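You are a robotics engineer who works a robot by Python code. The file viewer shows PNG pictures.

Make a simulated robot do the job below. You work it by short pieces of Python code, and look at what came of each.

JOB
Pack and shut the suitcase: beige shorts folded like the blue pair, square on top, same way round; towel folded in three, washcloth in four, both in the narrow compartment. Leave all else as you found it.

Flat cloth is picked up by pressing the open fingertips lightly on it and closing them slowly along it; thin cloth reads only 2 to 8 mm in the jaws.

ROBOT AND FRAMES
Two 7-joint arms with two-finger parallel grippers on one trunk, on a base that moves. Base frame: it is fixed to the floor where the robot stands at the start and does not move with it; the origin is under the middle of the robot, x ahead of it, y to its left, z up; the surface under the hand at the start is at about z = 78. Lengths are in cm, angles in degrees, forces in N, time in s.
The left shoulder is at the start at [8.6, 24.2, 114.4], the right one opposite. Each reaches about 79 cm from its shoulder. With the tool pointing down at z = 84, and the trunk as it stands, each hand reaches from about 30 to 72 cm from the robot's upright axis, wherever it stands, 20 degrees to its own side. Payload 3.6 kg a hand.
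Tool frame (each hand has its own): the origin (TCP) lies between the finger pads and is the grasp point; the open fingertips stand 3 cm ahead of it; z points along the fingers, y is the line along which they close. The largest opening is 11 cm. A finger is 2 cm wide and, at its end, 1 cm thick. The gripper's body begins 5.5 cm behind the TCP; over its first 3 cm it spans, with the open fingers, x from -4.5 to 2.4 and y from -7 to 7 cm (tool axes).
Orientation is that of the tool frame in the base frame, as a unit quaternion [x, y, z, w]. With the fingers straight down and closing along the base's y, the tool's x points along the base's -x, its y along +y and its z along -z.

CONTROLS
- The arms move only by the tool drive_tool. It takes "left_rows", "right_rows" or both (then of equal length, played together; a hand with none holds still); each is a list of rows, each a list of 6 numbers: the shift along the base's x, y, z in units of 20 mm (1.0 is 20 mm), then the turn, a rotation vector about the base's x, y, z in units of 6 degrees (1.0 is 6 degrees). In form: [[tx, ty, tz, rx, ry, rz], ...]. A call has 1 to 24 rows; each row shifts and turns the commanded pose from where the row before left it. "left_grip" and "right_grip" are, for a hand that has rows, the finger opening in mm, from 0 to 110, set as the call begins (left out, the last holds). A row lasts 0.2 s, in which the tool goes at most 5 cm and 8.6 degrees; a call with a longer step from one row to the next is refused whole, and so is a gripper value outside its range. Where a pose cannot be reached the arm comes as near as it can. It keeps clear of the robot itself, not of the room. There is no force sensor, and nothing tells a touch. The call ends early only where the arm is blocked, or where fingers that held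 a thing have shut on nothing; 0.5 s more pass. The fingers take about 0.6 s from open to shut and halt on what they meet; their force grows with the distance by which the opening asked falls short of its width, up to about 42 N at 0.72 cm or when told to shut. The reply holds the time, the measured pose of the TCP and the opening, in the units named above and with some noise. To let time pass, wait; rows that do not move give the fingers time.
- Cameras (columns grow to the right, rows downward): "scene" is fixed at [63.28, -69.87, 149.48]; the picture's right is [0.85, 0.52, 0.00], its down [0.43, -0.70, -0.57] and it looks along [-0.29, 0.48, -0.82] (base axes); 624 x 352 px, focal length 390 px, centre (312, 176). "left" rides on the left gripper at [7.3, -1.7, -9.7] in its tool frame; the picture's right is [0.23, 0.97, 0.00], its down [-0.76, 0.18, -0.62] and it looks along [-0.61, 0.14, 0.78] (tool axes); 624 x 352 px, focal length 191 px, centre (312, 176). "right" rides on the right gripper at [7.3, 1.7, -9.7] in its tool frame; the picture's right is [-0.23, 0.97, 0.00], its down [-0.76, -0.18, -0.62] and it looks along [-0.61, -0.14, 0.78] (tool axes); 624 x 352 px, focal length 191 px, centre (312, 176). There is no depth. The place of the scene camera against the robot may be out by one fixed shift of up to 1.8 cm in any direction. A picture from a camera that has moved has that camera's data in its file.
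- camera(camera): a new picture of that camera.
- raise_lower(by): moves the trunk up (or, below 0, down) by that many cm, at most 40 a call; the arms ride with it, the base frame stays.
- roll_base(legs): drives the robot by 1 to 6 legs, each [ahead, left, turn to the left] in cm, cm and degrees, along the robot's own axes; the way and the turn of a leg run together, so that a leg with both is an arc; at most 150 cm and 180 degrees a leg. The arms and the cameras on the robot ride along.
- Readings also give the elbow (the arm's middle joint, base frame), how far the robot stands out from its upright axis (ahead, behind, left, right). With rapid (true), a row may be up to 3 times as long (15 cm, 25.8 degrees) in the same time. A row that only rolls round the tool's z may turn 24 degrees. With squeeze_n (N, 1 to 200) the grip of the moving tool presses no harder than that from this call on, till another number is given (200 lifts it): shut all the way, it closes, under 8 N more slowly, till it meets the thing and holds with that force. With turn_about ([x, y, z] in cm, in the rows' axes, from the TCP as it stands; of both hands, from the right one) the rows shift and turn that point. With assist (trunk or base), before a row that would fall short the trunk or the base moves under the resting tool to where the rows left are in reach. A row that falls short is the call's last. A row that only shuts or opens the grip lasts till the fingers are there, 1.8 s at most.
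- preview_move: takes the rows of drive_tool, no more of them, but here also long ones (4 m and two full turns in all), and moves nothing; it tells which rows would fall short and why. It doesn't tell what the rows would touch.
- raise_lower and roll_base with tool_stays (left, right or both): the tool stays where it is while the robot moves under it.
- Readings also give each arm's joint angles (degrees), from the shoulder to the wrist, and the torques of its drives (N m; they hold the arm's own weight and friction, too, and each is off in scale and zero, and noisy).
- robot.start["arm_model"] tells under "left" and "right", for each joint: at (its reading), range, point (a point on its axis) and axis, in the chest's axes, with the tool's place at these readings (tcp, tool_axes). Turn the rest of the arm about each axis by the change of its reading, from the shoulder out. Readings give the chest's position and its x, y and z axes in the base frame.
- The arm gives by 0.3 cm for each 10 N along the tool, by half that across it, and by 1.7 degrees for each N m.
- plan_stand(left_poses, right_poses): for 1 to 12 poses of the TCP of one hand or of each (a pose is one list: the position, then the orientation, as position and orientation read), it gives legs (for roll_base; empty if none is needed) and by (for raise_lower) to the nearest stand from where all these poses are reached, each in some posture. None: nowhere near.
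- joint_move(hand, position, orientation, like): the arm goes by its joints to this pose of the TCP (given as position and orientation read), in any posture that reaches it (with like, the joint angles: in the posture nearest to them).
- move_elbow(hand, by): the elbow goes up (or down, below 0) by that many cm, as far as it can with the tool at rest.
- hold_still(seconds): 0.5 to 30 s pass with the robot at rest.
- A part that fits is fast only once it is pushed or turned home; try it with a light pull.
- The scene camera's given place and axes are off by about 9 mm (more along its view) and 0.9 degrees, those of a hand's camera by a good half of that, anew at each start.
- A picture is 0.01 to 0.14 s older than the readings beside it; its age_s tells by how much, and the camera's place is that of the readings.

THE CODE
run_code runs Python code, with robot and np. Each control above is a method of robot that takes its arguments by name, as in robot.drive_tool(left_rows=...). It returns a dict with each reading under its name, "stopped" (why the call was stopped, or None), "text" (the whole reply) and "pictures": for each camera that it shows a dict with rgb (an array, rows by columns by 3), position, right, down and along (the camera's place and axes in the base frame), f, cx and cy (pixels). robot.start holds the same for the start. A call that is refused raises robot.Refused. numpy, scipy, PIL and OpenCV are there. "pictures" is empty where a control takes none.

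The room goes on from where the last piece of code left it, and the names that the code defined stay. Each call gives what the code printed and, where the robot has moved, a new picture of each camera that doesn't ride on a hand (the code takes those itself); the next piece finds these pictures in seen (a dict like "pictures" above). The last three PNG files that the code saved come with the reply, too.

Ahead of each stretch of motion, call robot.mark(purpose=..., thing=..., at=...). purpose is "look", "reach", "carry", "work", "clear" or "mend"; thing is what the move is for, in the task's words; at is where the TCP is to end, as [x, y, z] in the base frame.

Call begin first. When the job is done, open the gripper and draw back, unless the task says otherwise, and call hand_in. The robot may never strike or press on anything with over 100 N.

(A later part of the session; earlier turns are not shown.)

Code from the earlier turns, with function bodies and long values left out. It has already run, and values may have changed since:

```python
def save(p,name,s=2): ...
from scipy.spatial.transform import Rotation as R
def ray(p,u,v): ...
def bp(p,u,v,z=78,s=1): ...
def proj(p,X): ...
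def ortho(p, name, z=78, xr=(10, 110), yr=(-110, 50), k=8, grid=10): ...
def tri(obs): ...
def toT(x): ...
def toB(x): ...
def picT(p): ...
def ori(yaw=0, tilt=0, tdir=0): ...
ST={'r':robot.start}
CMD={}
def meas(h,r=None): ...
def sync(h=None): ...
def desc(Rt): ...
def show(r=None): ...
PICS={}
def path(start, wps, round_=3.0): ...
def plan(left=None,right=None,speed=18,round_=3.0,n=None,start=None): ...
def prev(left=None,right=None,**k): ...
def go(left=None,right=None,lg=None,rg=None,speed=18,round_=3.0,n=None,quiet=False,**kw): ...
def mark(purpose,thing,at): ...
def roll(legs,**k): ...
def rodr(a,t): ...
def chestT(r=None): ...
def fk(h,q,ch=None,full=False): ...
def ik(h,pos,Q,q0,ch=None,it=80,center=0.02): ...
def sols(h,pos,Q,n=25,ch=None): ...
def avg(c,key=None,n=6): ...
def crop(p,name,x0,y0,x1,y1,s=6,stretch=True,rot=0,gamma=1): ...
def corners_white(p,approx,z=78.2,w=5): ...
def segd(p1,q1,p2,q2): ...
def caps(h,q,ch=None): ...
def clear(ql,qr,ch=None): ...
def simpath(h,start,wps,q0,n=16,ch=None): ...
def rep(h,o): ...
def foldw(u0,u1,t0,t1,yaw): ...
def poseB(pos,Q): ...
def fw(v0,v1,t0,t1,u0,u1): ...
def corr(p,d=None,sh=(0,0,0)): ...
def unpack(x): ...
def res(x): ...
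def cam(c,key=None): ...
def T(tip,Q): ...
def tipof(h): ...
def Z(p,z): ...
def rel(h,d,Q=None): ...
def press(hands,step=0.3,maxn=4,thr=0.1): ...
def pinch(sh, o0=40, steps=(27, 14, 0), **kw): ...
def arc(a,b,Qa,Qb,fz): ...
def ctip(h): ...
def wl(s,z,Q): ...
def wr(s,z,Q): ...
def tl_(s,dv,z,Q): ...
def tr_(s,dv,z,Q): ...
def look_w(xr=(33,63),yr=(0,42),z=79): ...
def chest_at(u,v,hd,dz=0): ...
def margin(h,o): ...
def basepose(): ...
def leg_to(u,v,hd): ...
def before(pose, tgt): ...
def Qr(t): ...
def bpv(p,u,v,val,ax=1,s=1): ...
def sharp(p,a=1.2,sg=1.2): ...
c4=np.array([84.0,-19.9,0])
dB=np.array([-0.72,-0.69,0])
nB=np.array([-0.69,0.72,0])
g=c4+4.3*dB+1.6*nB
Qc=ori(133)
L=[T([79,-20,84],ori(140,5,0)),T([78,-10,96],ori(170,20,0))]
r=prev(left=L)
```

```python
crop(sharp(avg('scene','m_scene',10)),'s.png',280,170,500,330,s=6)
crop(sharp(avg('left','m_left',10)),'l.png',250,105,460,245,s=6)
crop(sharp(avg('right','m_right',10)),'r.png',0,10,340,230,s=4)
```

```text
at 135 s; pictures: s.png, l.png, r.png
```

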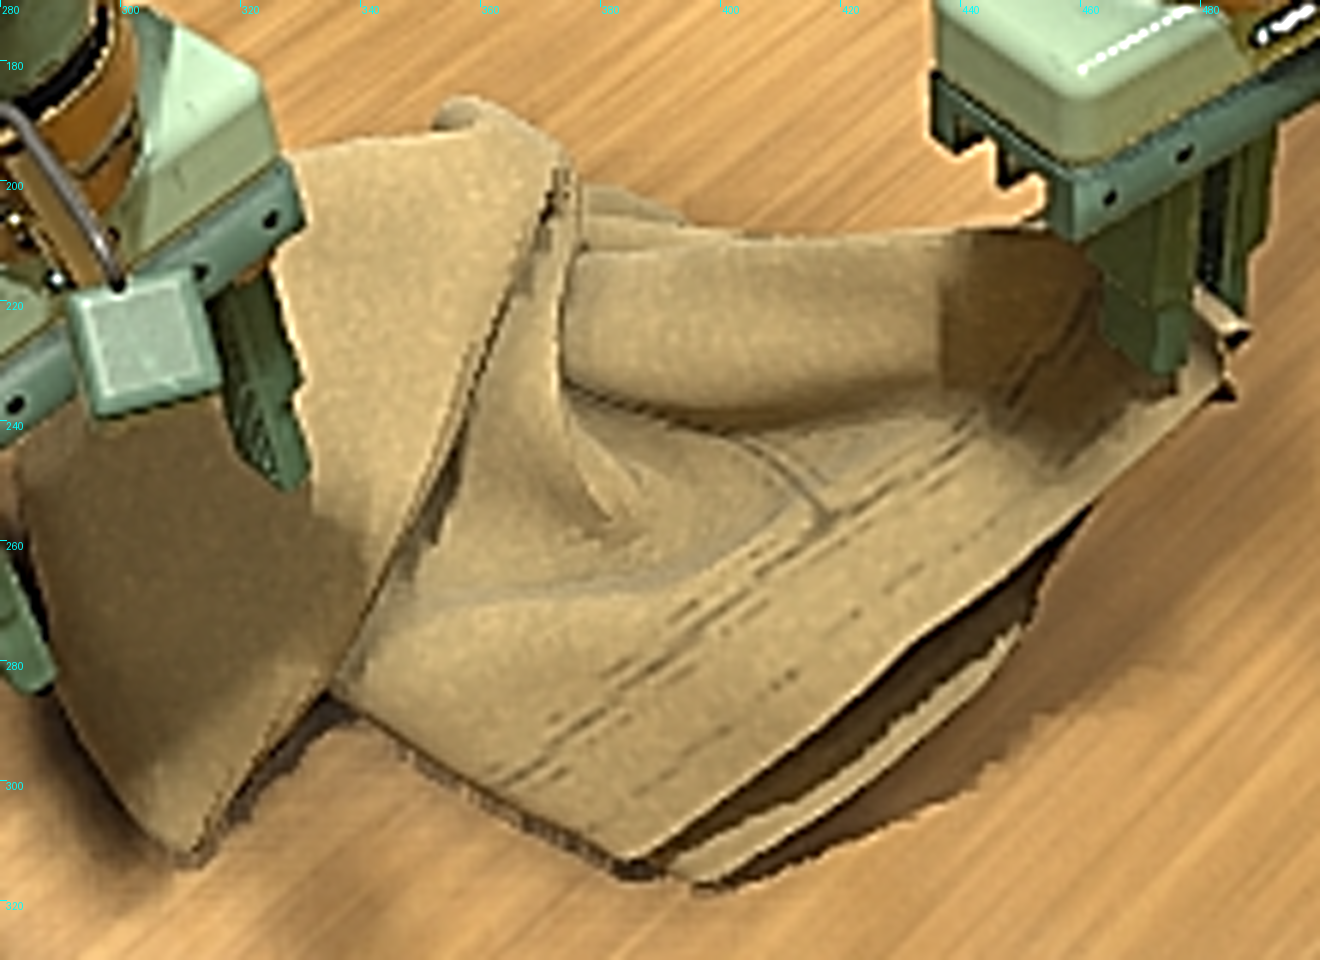

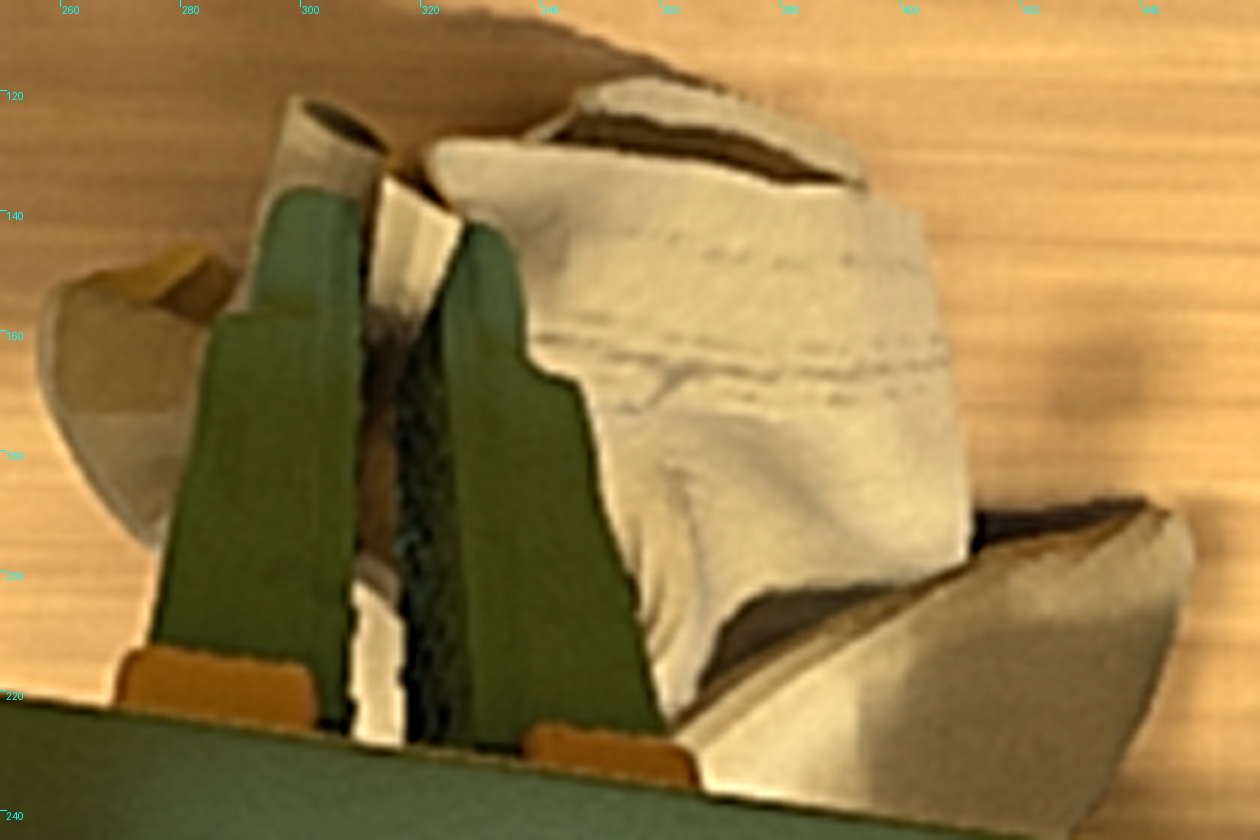

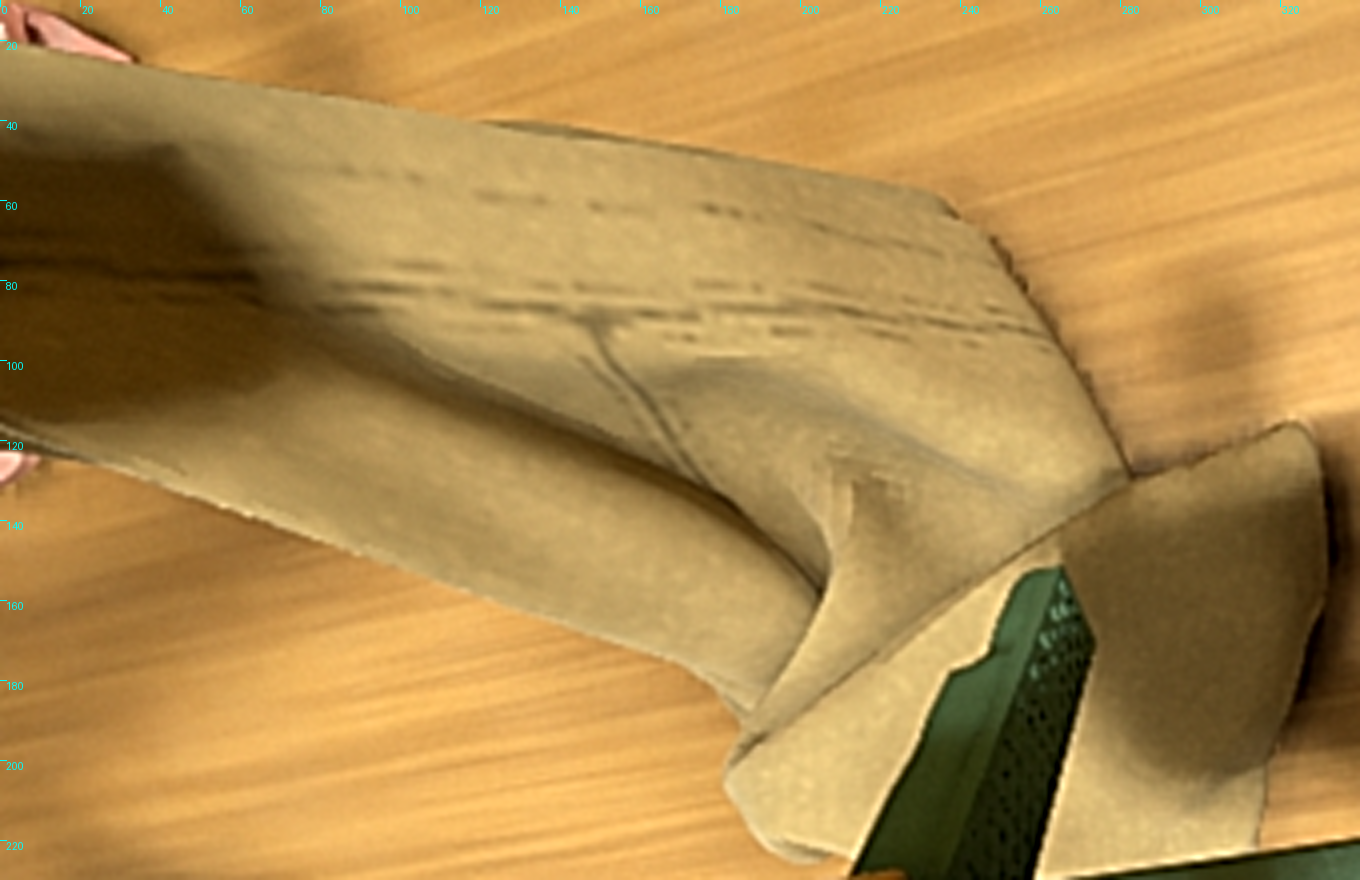

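```python
for pt in([60,-8,100],[60,-8,110],[60,-8,120],[64,-14,110],[64,-14,120]): print(pt,proj(PICS['m_scene'],pt)[0])
L=[T([72,-8,110],ori(170,25,-10)),T([62,-8,130],ori(170,35,-20))]
Rr=[T([58,-36,98],ori(205,35,30)),T([52,-33,103],ori(225,45,50))]
r=prev(left=L,right=Rr)
r=prev(left=L,right=[T([52,-36,103],ori(180,30,40))])
for yaw,t,td in[(-90,70,75),(-110,70,70),(-90,85,80)]:
    print(yaw,t); r=prev(right=[T([56,-38,100],ori(-135,35,50)),T([54,-32,104],ori(yaw,t,td))])
```

```text
[60, -8, 100] [400.09 131.6 ]
[60, -8, 110] [413.29  85.07]
[60, -8, 120] [431.09  22.37]
[64, -14, 110] [404.64 120.86]
[64, -14, 120] [422.4   59.28]
every row is in reach
every row is in reach
-90 70
every row is in reach
-110 70
every row is in reach
-90 85
every row is in reach
at 135 s; pictures: scene
```

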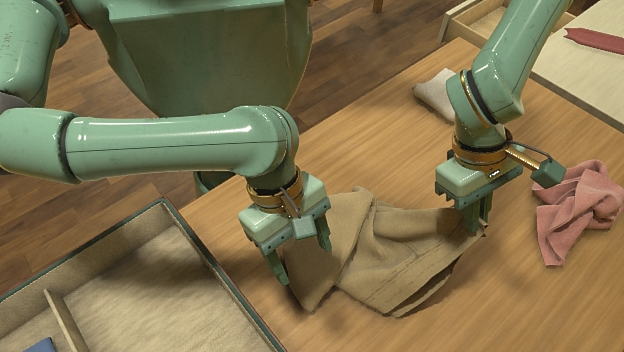

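```python
Rr=[T([56,-38,100],ori(-135,40,50)),T([57,-31,106],ori(-100,78,80))]
r=prev(left=L,right=Rr)
if 'every row' in r['text']:
    mark('work','beige shorts, let them hang out',L[-1][0])
    go(left=L,right=Rr,speed=16)
    save(sharp(avg('right','n_right',6)),'r.png'); save(sharp(avg('left','n_left',4)),'l.png'); crop(sharp(avg('scene','n_scene',8)),'s.png',280,0,540,280,s=4)
```

```text
every row is in reach
t 139.6 stopped None base [ 14.62 -16.94] -28.3 chest [ 20.59 -20.14 114.69]
  left [ 60.46  -7.46 132.3 ] yaw 170.4 tilt 34.9 dir -20 open 0.69 J [163.5, 60.5, -88.4, 114.0, -127.0, 145.6, 15.4] elb [ 53.08  19.   130.29]
  right [ 56.46 -34.   106.66] yaw -100.2 tilt 78.3 dir 80 open 7.04 J [73.1, 26.3, -59.6, 98.3, -70.8, 65.2, -74.4] elb [ 28.53 -65.12 102.23]
at 145 s; pictures: scene, r.png, l.png, s.png
```

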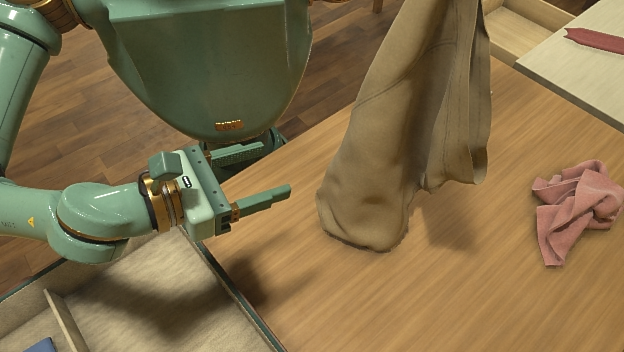

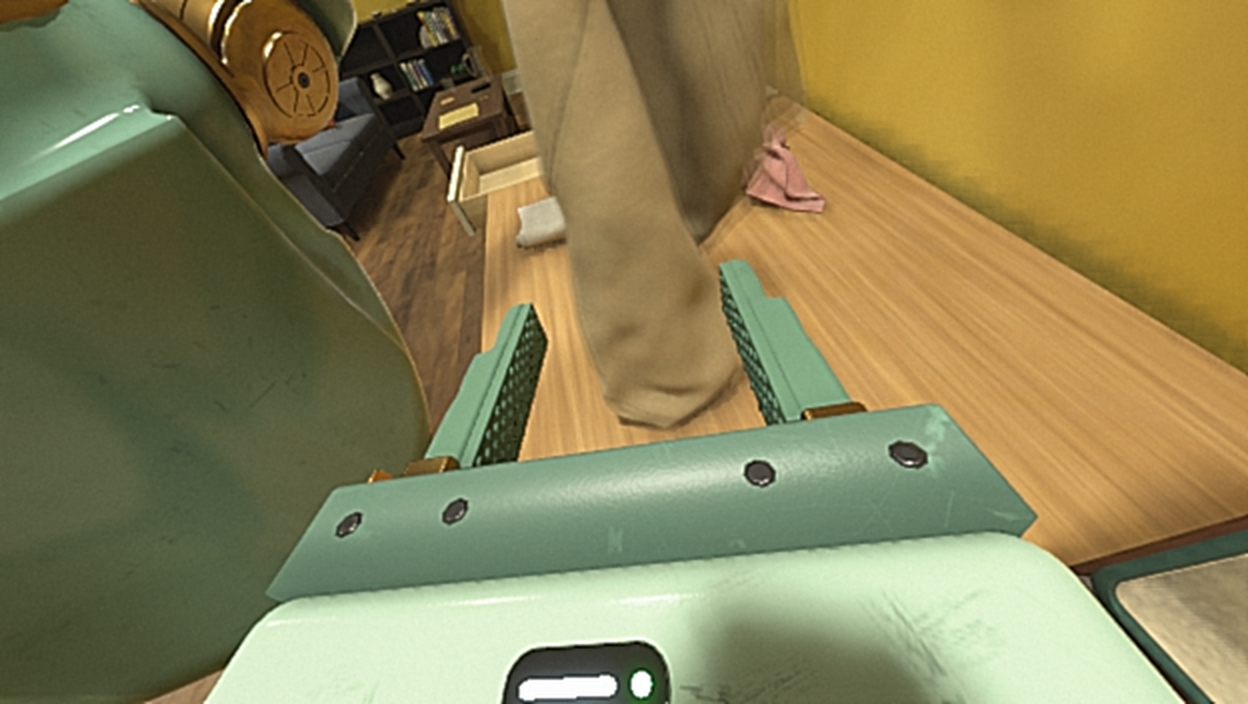

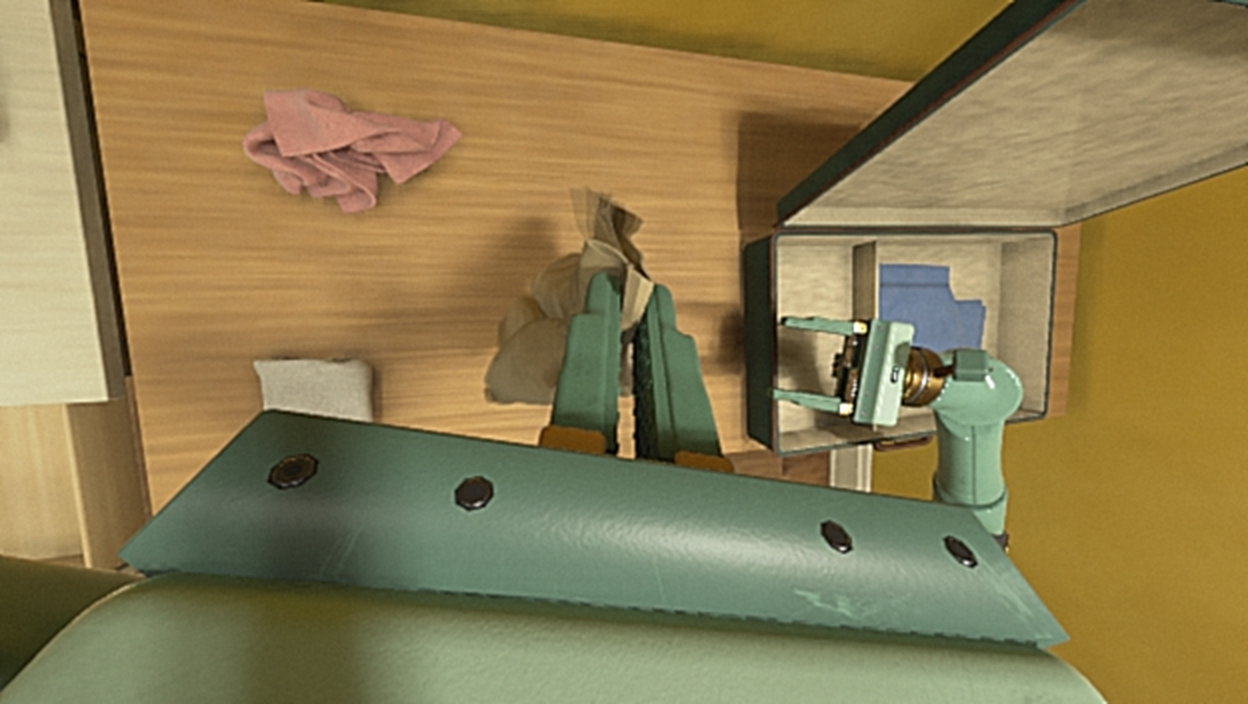

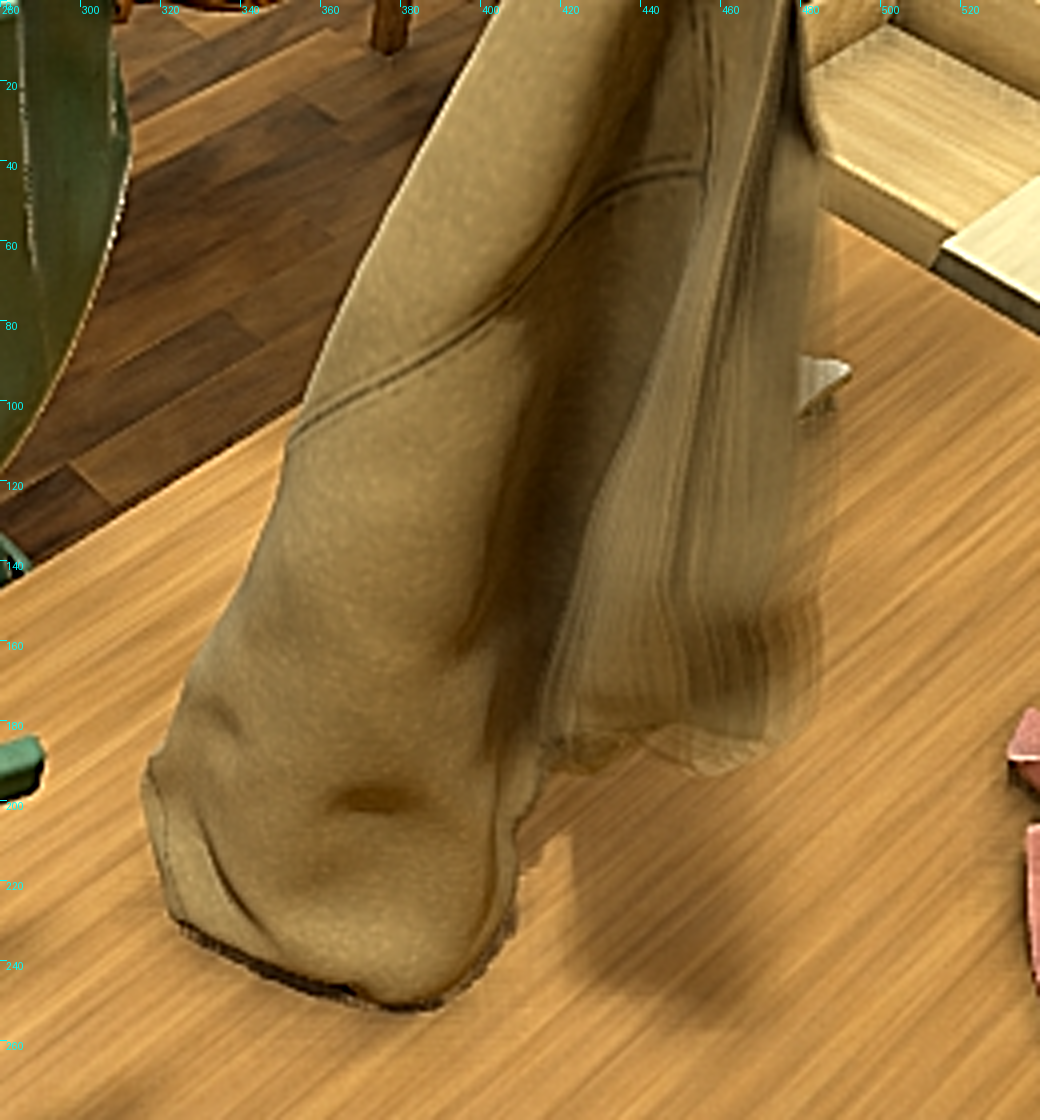

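```python
r_=avg('right','n_right',2); l=avg('left','n_left',2); s=avg('scene','n_scene',2)
crop(sharp(r_,.6),'r.png',230,0,450,230,s=5); crop(sharp(l,.6),'l.png',230,70,380,220,s=7); crop(sharp(s,.6),'s.png',380,0,520,220,s=6)
```

```text
at 145 s; pictures: r.png, l.png, s.png
```

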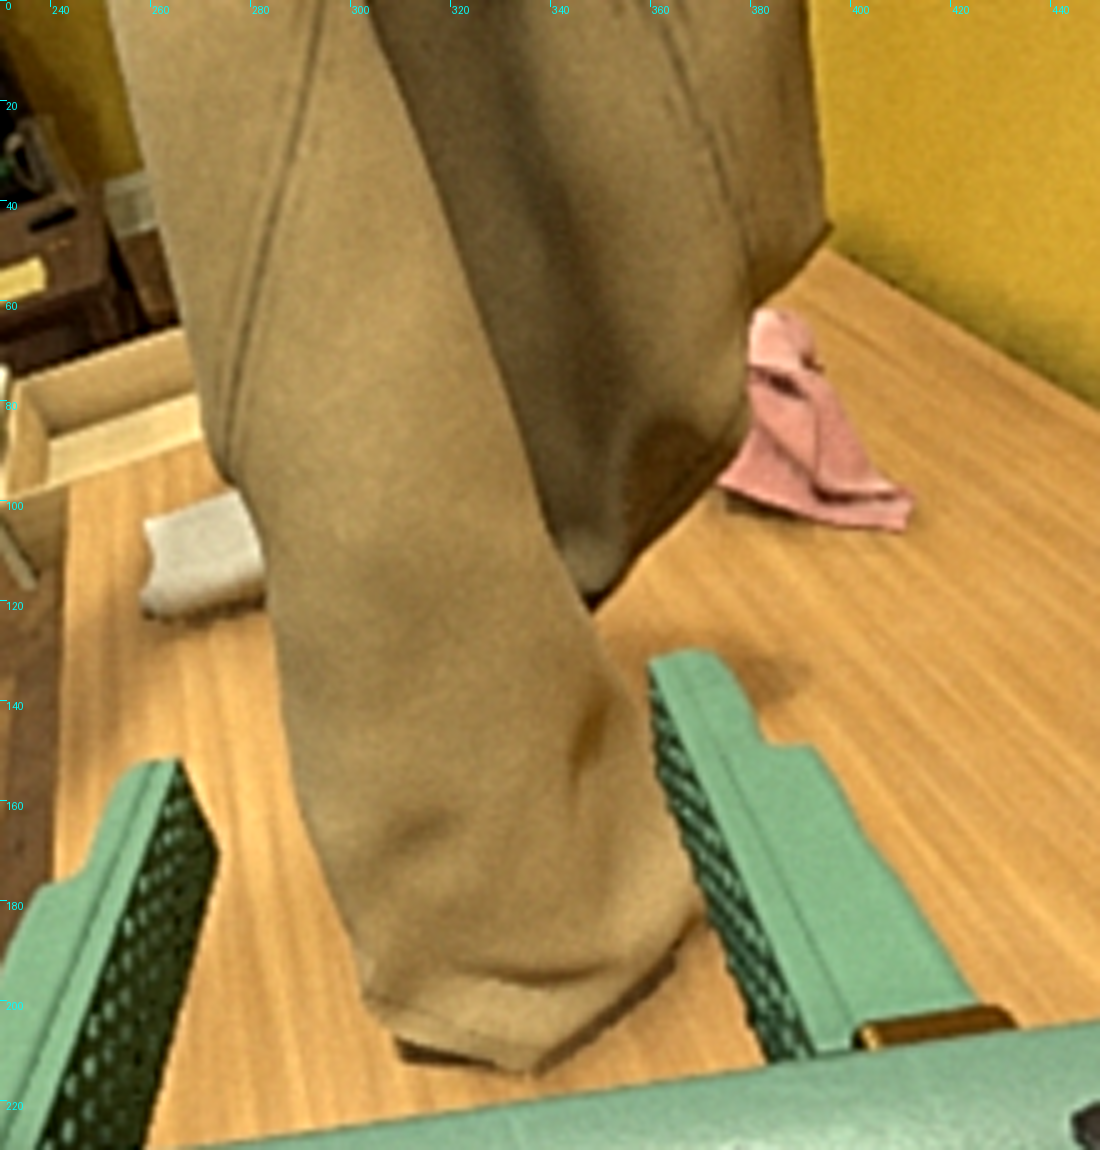

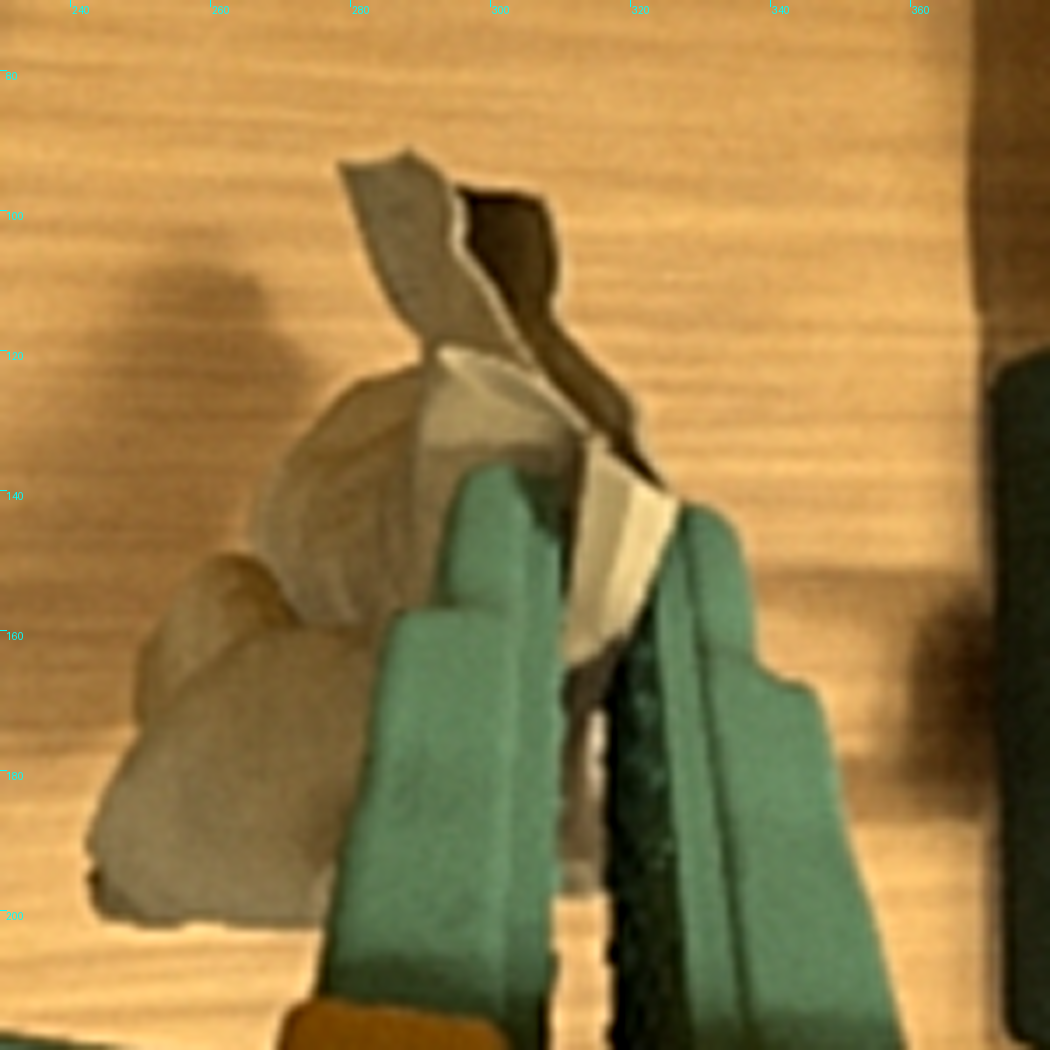

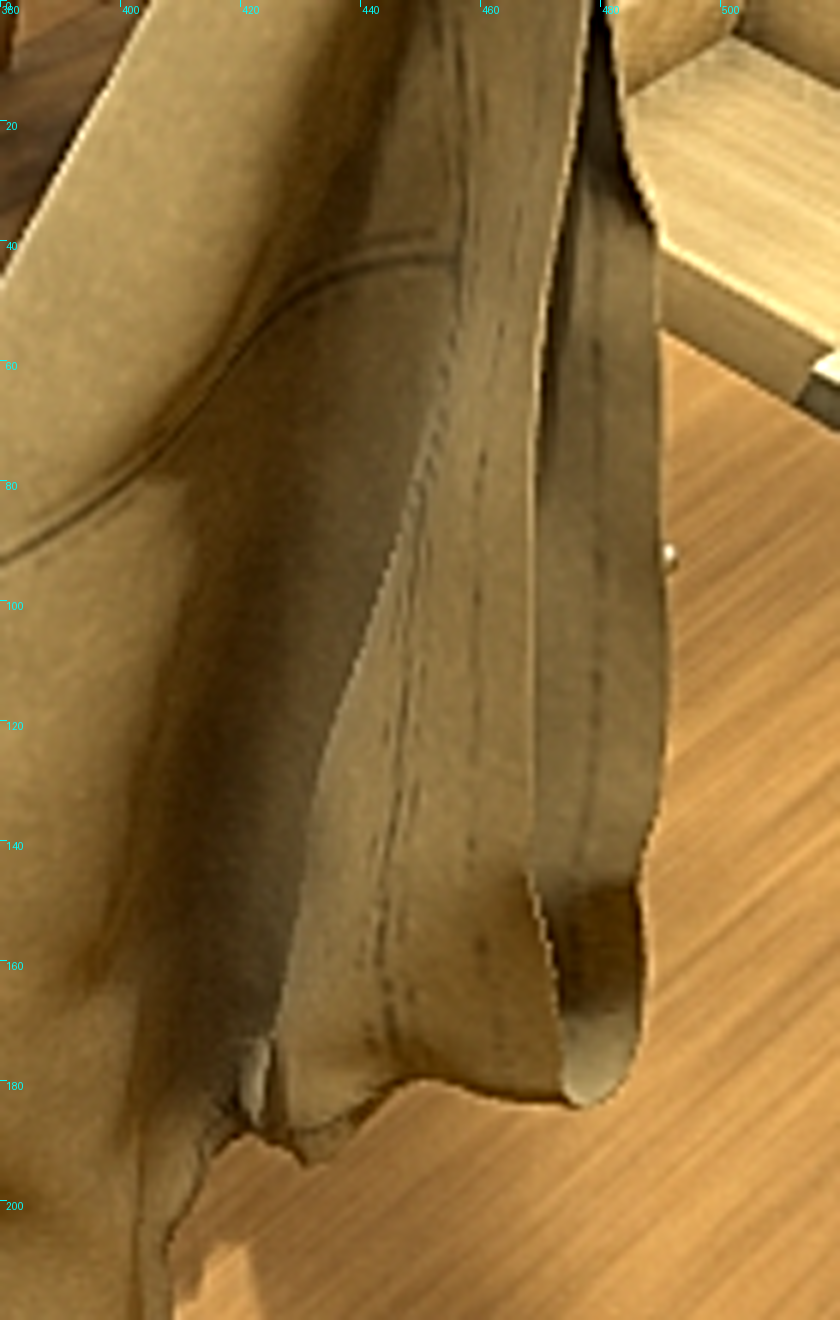

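```python
print('end',tri([(s,478,183.5),(r_,396,46)])); print(tri([(s,478,183.5),(r_,396,46),(l,288,92)]))
print('crotch',tri([(s,352.5,110),(r_,275.5,96)]), tipof('left'))
print('seam top',bpv(s,456,43,-9))
Ql=R.from_euler('z',-75,degrees=True)*CMD['left'][1]
L=[T([58,-3,136],Ql)]
r=prev(left=L)
```

```text
end (array([ 75.15,  -9.2 , 103.2 ]), [array([-0.1,  1.5]), array([-1.1, -0.8])])
(array([ 74.88,  -9.36, 103.2 ]), [array([-2.4,  0.9]), array([-2.2,  0. ]), array([-0.4, -2.5])])
crotch (array([ 54.27, -13.59, 103.53]), [array([0.6, 2.1]), array([-2.1, -1.1])]) [ 62.08  -8.04 129.84]
seam top [ 64.58  -9.   120.16]
every row is in reach
at 145 s; pictures: scene
```

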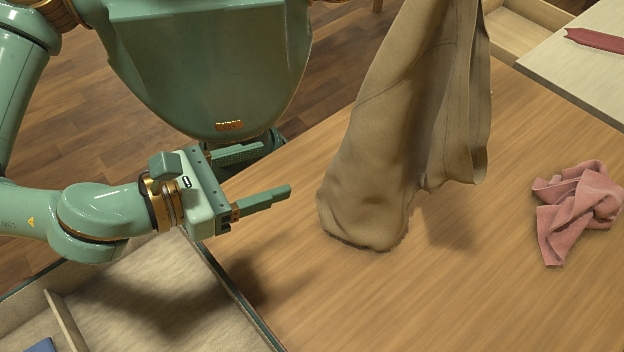

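```python
mark('work','beige shorts, turn the band toward the right hand',L[-1][0])
go(left=L,speed=9)
r=robot.hold_still(seconds=2.5); ST['r']=r
r_=avg('right','n_right',1); l=avg('left','n_left',1); s=avg('scene','n_scene',1)
save(r_,'r.png'); save(l,'l.png'); save(s,'s.png')
```

```text
t 151.6 stopped None base [ 14.62 -16.94] -28.3 chest [ 20.54 -20.12 114.78]
  left [ 58.31  -1.32 138.34] yaw 95.3 tilt 35.3 dir -95 open 0.62 J [163.9, 66.0, -87.0, 85.8, -105.9, 157.2, -71.4] elb [ 52.6   21.06 128.2 ]
  right [ 56.5  -34.01 106.61] yaw -100.2 tilt 78.2 dir 80 open 7.04 J [73.0, 26.3, -59.7, 98.1, -70.8, 65.2, -74.5] elb [ 28.5  -65.02 102.22]
at 155 s; pictures: scene, r.png, l.png, s.png
```

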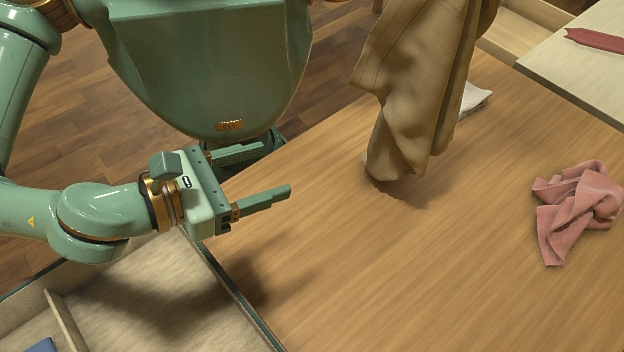

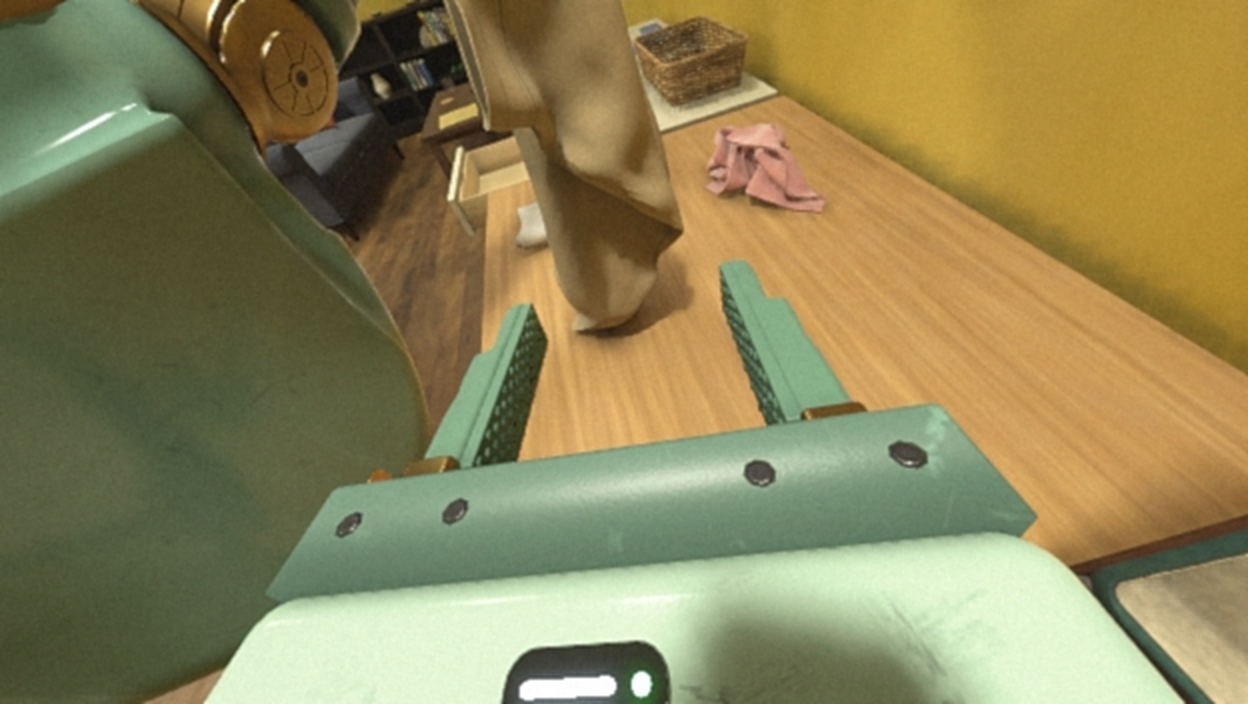

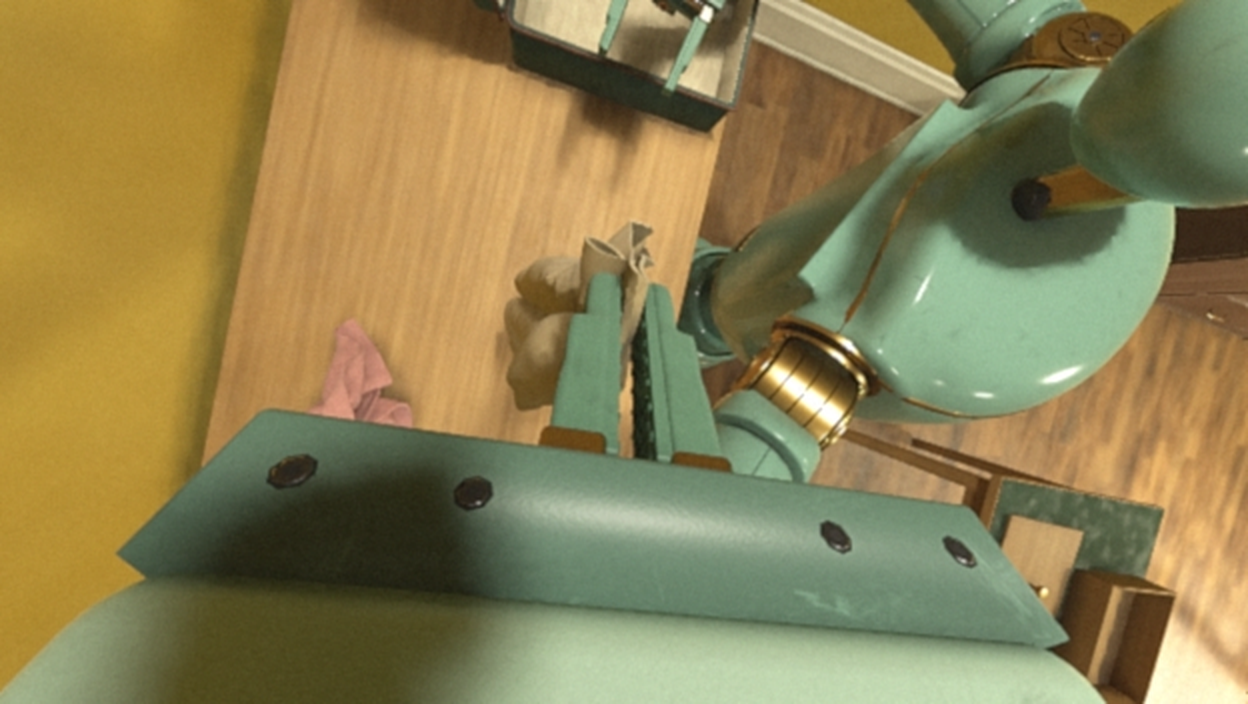

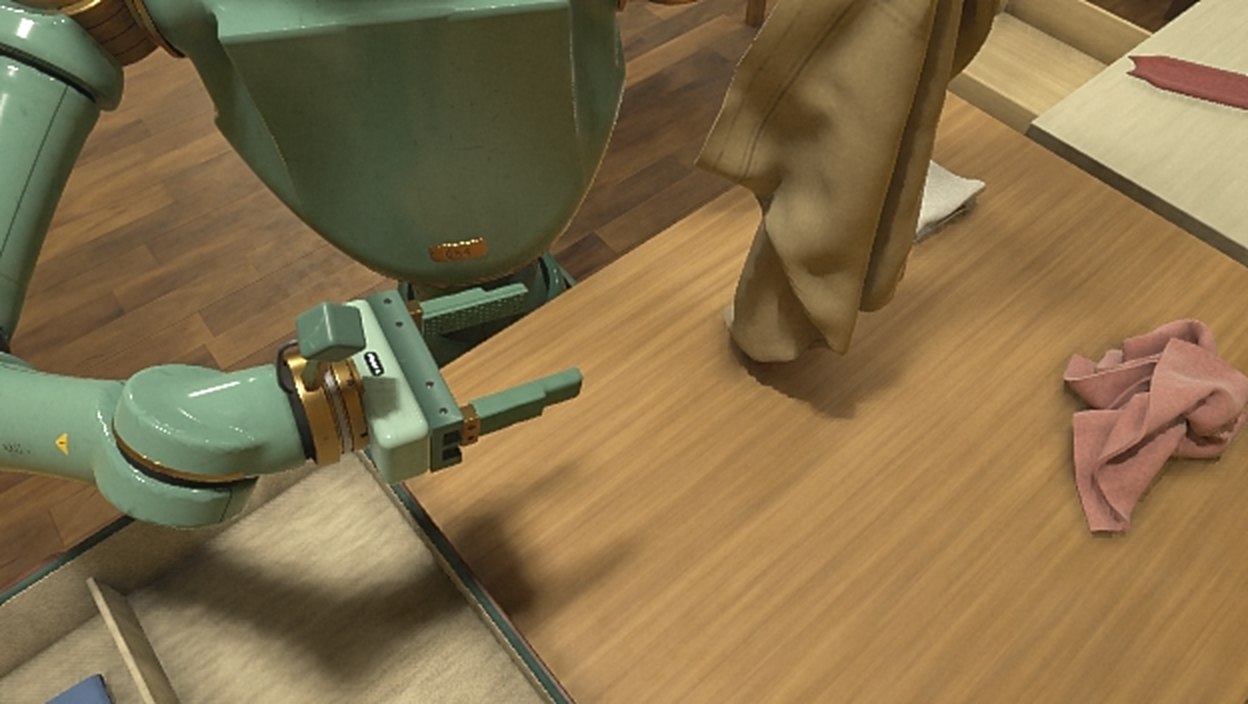

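```python
r_=avg('right','n_right',2); s=avg('scene','n_scene',2)
crop(sharp(r_,.6),'r.png',200,0,350,120,s=7); crop(sharp(s,.6),'s.png',330,0,450,130,s=7)
print(tri([(s,697/2,161/2),(r_,486/2,128/2)]),tri([(s,745/2,182/2),(r_,530/2,128/2)]))
```

```text
(array([ 52.03, -13.09, 108.24]), [array([-0.2, -0.5]), array([0.6, 0.3])]) (array([ 54.62, -10.34, 106.58]), [array([-0.4, -1.2]), array([1.3, 0.7])])
at 157 s; pictures: r.png, s.png
```

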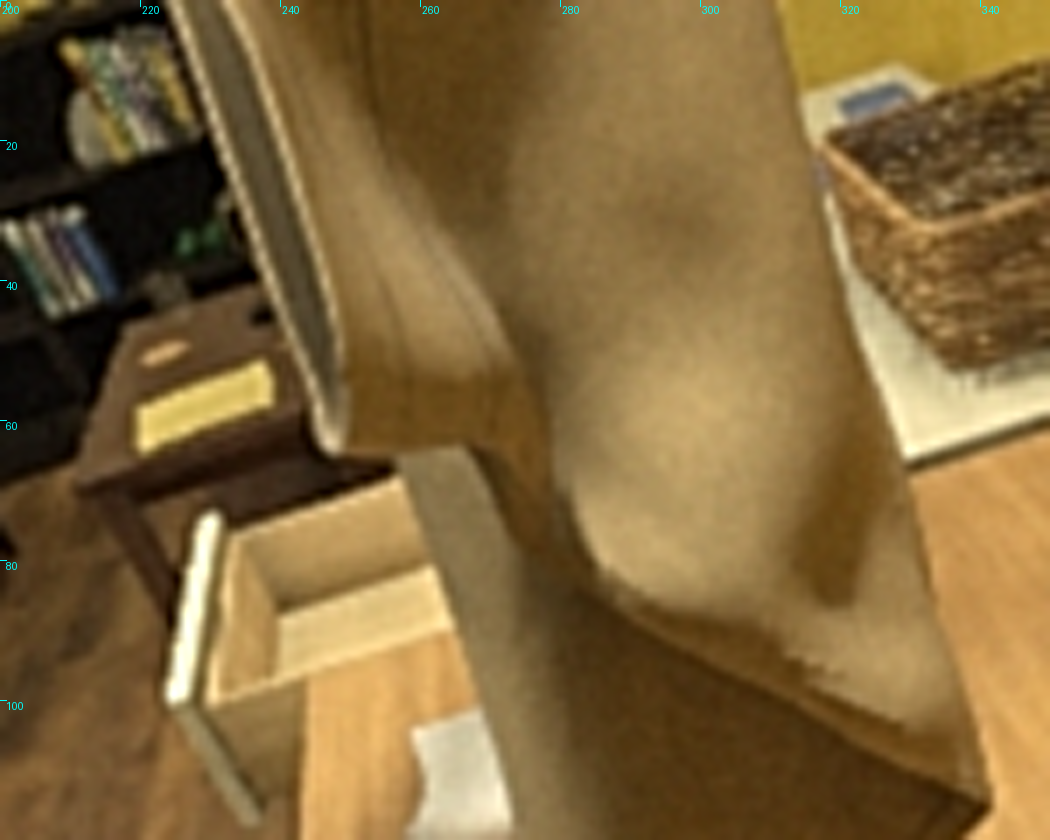

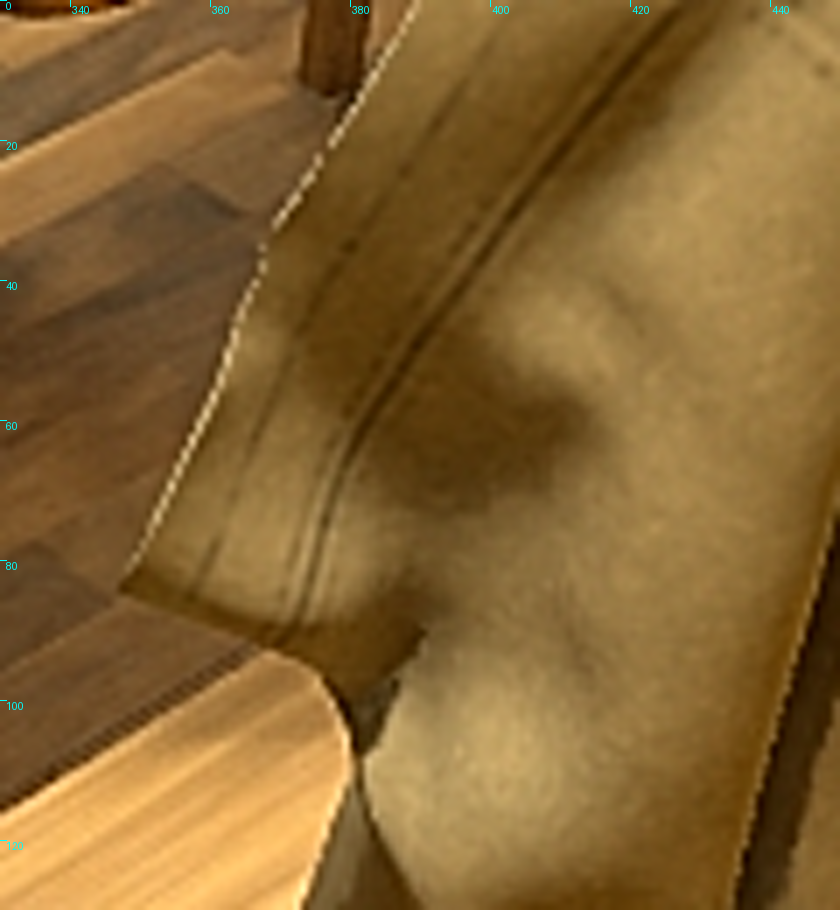

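```python
cn=np.array([52.0,-13.1,108.3]); Qw=ori(-128,68,52); f=Qw.apply([0,0,1]); b=Qw.apply([1,0,0]); print(f,b)
Rr=[T(cn-8*f+1.6*b,Qw),T(cn-2*f+1.6*b,Qw)]
r=prev(right=Rr+[T(cn+3.8*f+1.6*b,Qw)])
if 'every row' in r['text']:
    mark('reach','beige shorts, second waist corner',T(cn+3.8*f+1.6*b,Qw)[0])
    go(right=Rr,rg=50,speed=15)
    r_=avg('right','n_right',2); s=avg('scene','n_scene',2); save(r_,'r.png'); crop(sharp(s,.6),'s.png',290,0,450,150,s=6)
```

```text
[ 0.57  0.73 -0.37] [0.23 0.3  0.93]
every row is in reach
t 159.2 stopped None base [ 14.62 -16.94] -28.3 chest [ 20.54 -20.12 114.75]
  left [ 58.24  -1.36 138.22] yaw 95.3 tilt 35.1 dir -95 open 0.62 J [163.7, 66.2, -86.7, 86.1, -105.6, 156.9, -70.9] elb [ 52.6   21.06 128.09]
  right [ 49.53 -16.27 111.6 ] yaw -128.1 tilt 67.8 dir 52 open 5.04 J [91.6, 6.7, -74.2, 129.9, -153.3, 66.6, 31.7] elb [ 37.71 -57.79 110.29]
at 159 s; pictures: scene, r.png, s.png
```

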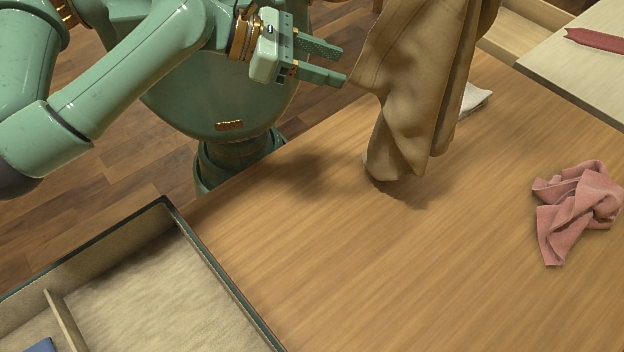

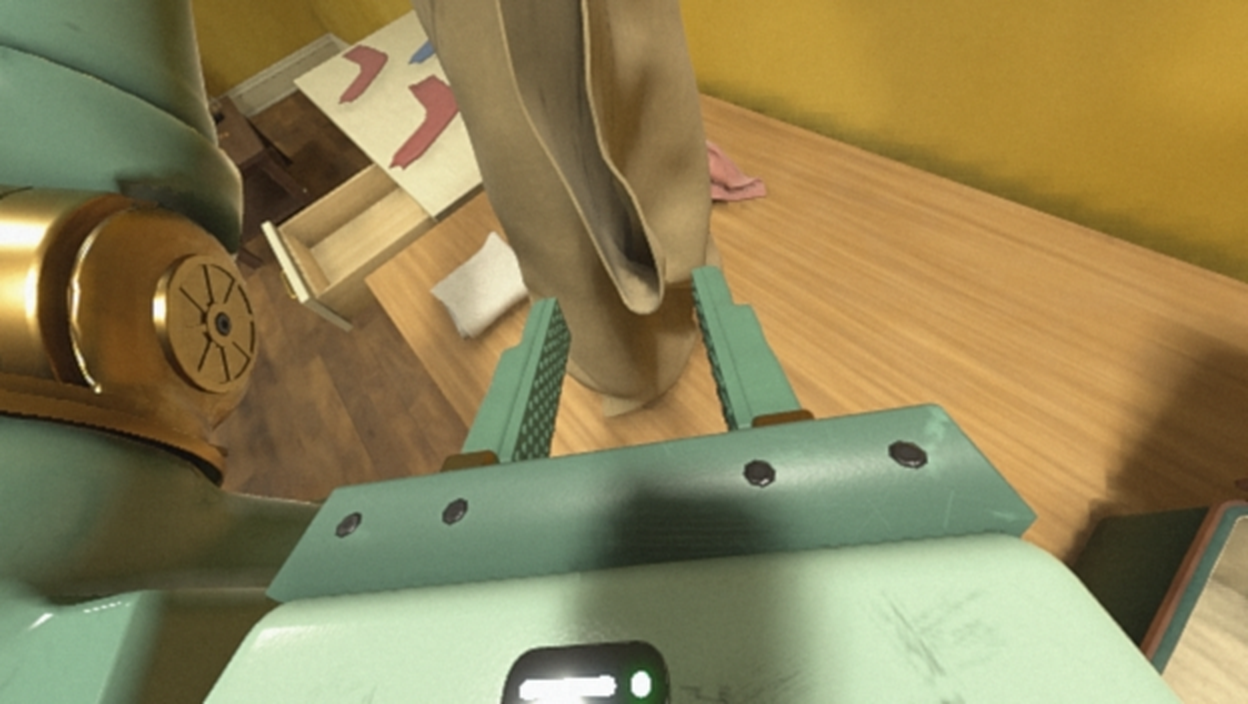

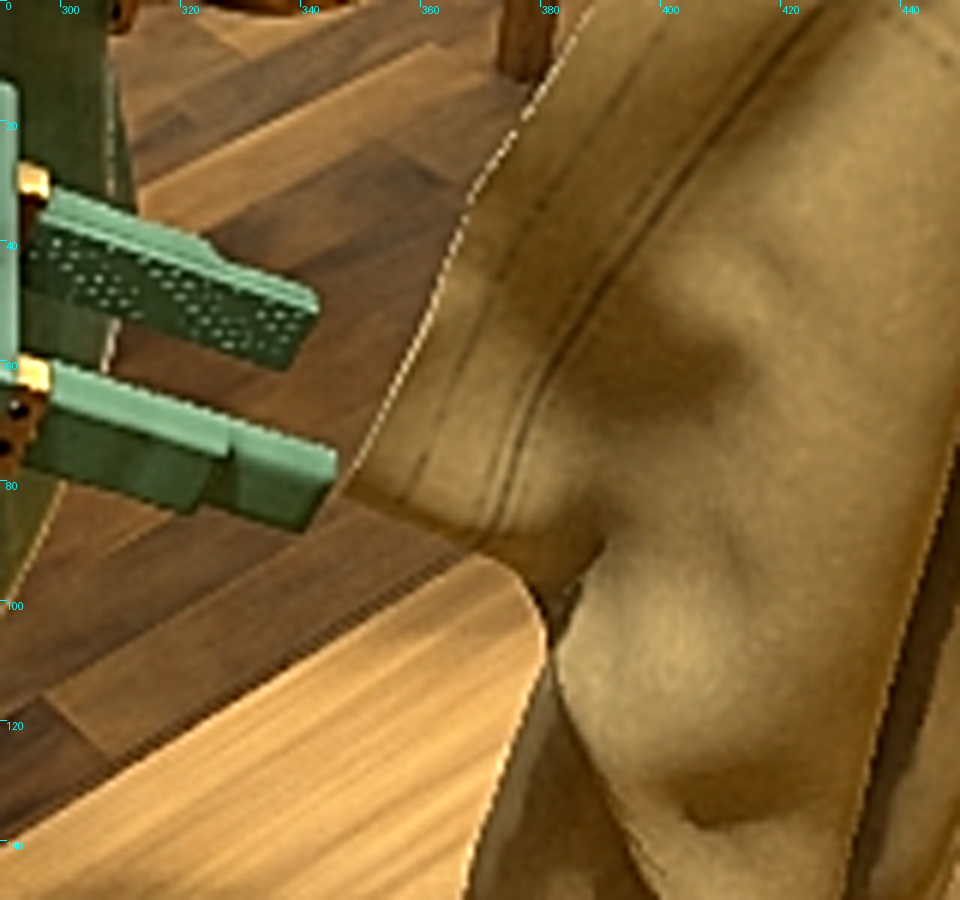

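```python
print(tri([(s,347.5,81.5),(r_,322,157)]))
y=Qw.apply([0,1,0])
go(right=[T(cn+3.4*f+1.6*b+0.3*y,Qw)],speed=10,quiet=True)
go(right=rel('right',0.1*f),rg=0,n=2)
r_=avg('right','n_right',1); s=avg('scene','n_scene',1); save(r_,'r.png'); crop(sharp(s,.6),'s.png',290,0,450,150,s=6)
```

```text
(array([ 52.21, -13.43, 108.25]), [array([-0.1,  0.1]), array([-0.2, -0.2])])
t 161.5 stopped None base [ 14.62 -16.94] -28.3 chest [ 20.55 -20.11 114.75]
  left [ 58.26  -1.34 138.21] yaw 95.2 tilt 35.3 dir -95 open 0.62 J [163.7, 66.2, -86.6, 86.2, -105.6, 156.9, -70.9] elb [ 52.6   21.06 128.09]
  right [ 52.93 -12.48 109.59] yaw -128.0 tilt 68.1 dir 52 open 0.3 J [89.7, -0.4, -78.0, 119.9, -156.4, 62.2, 31.4] elb [ 39.21 -54.18 108.99]
at 162 s; pictures: scene, r.png, s.png
```

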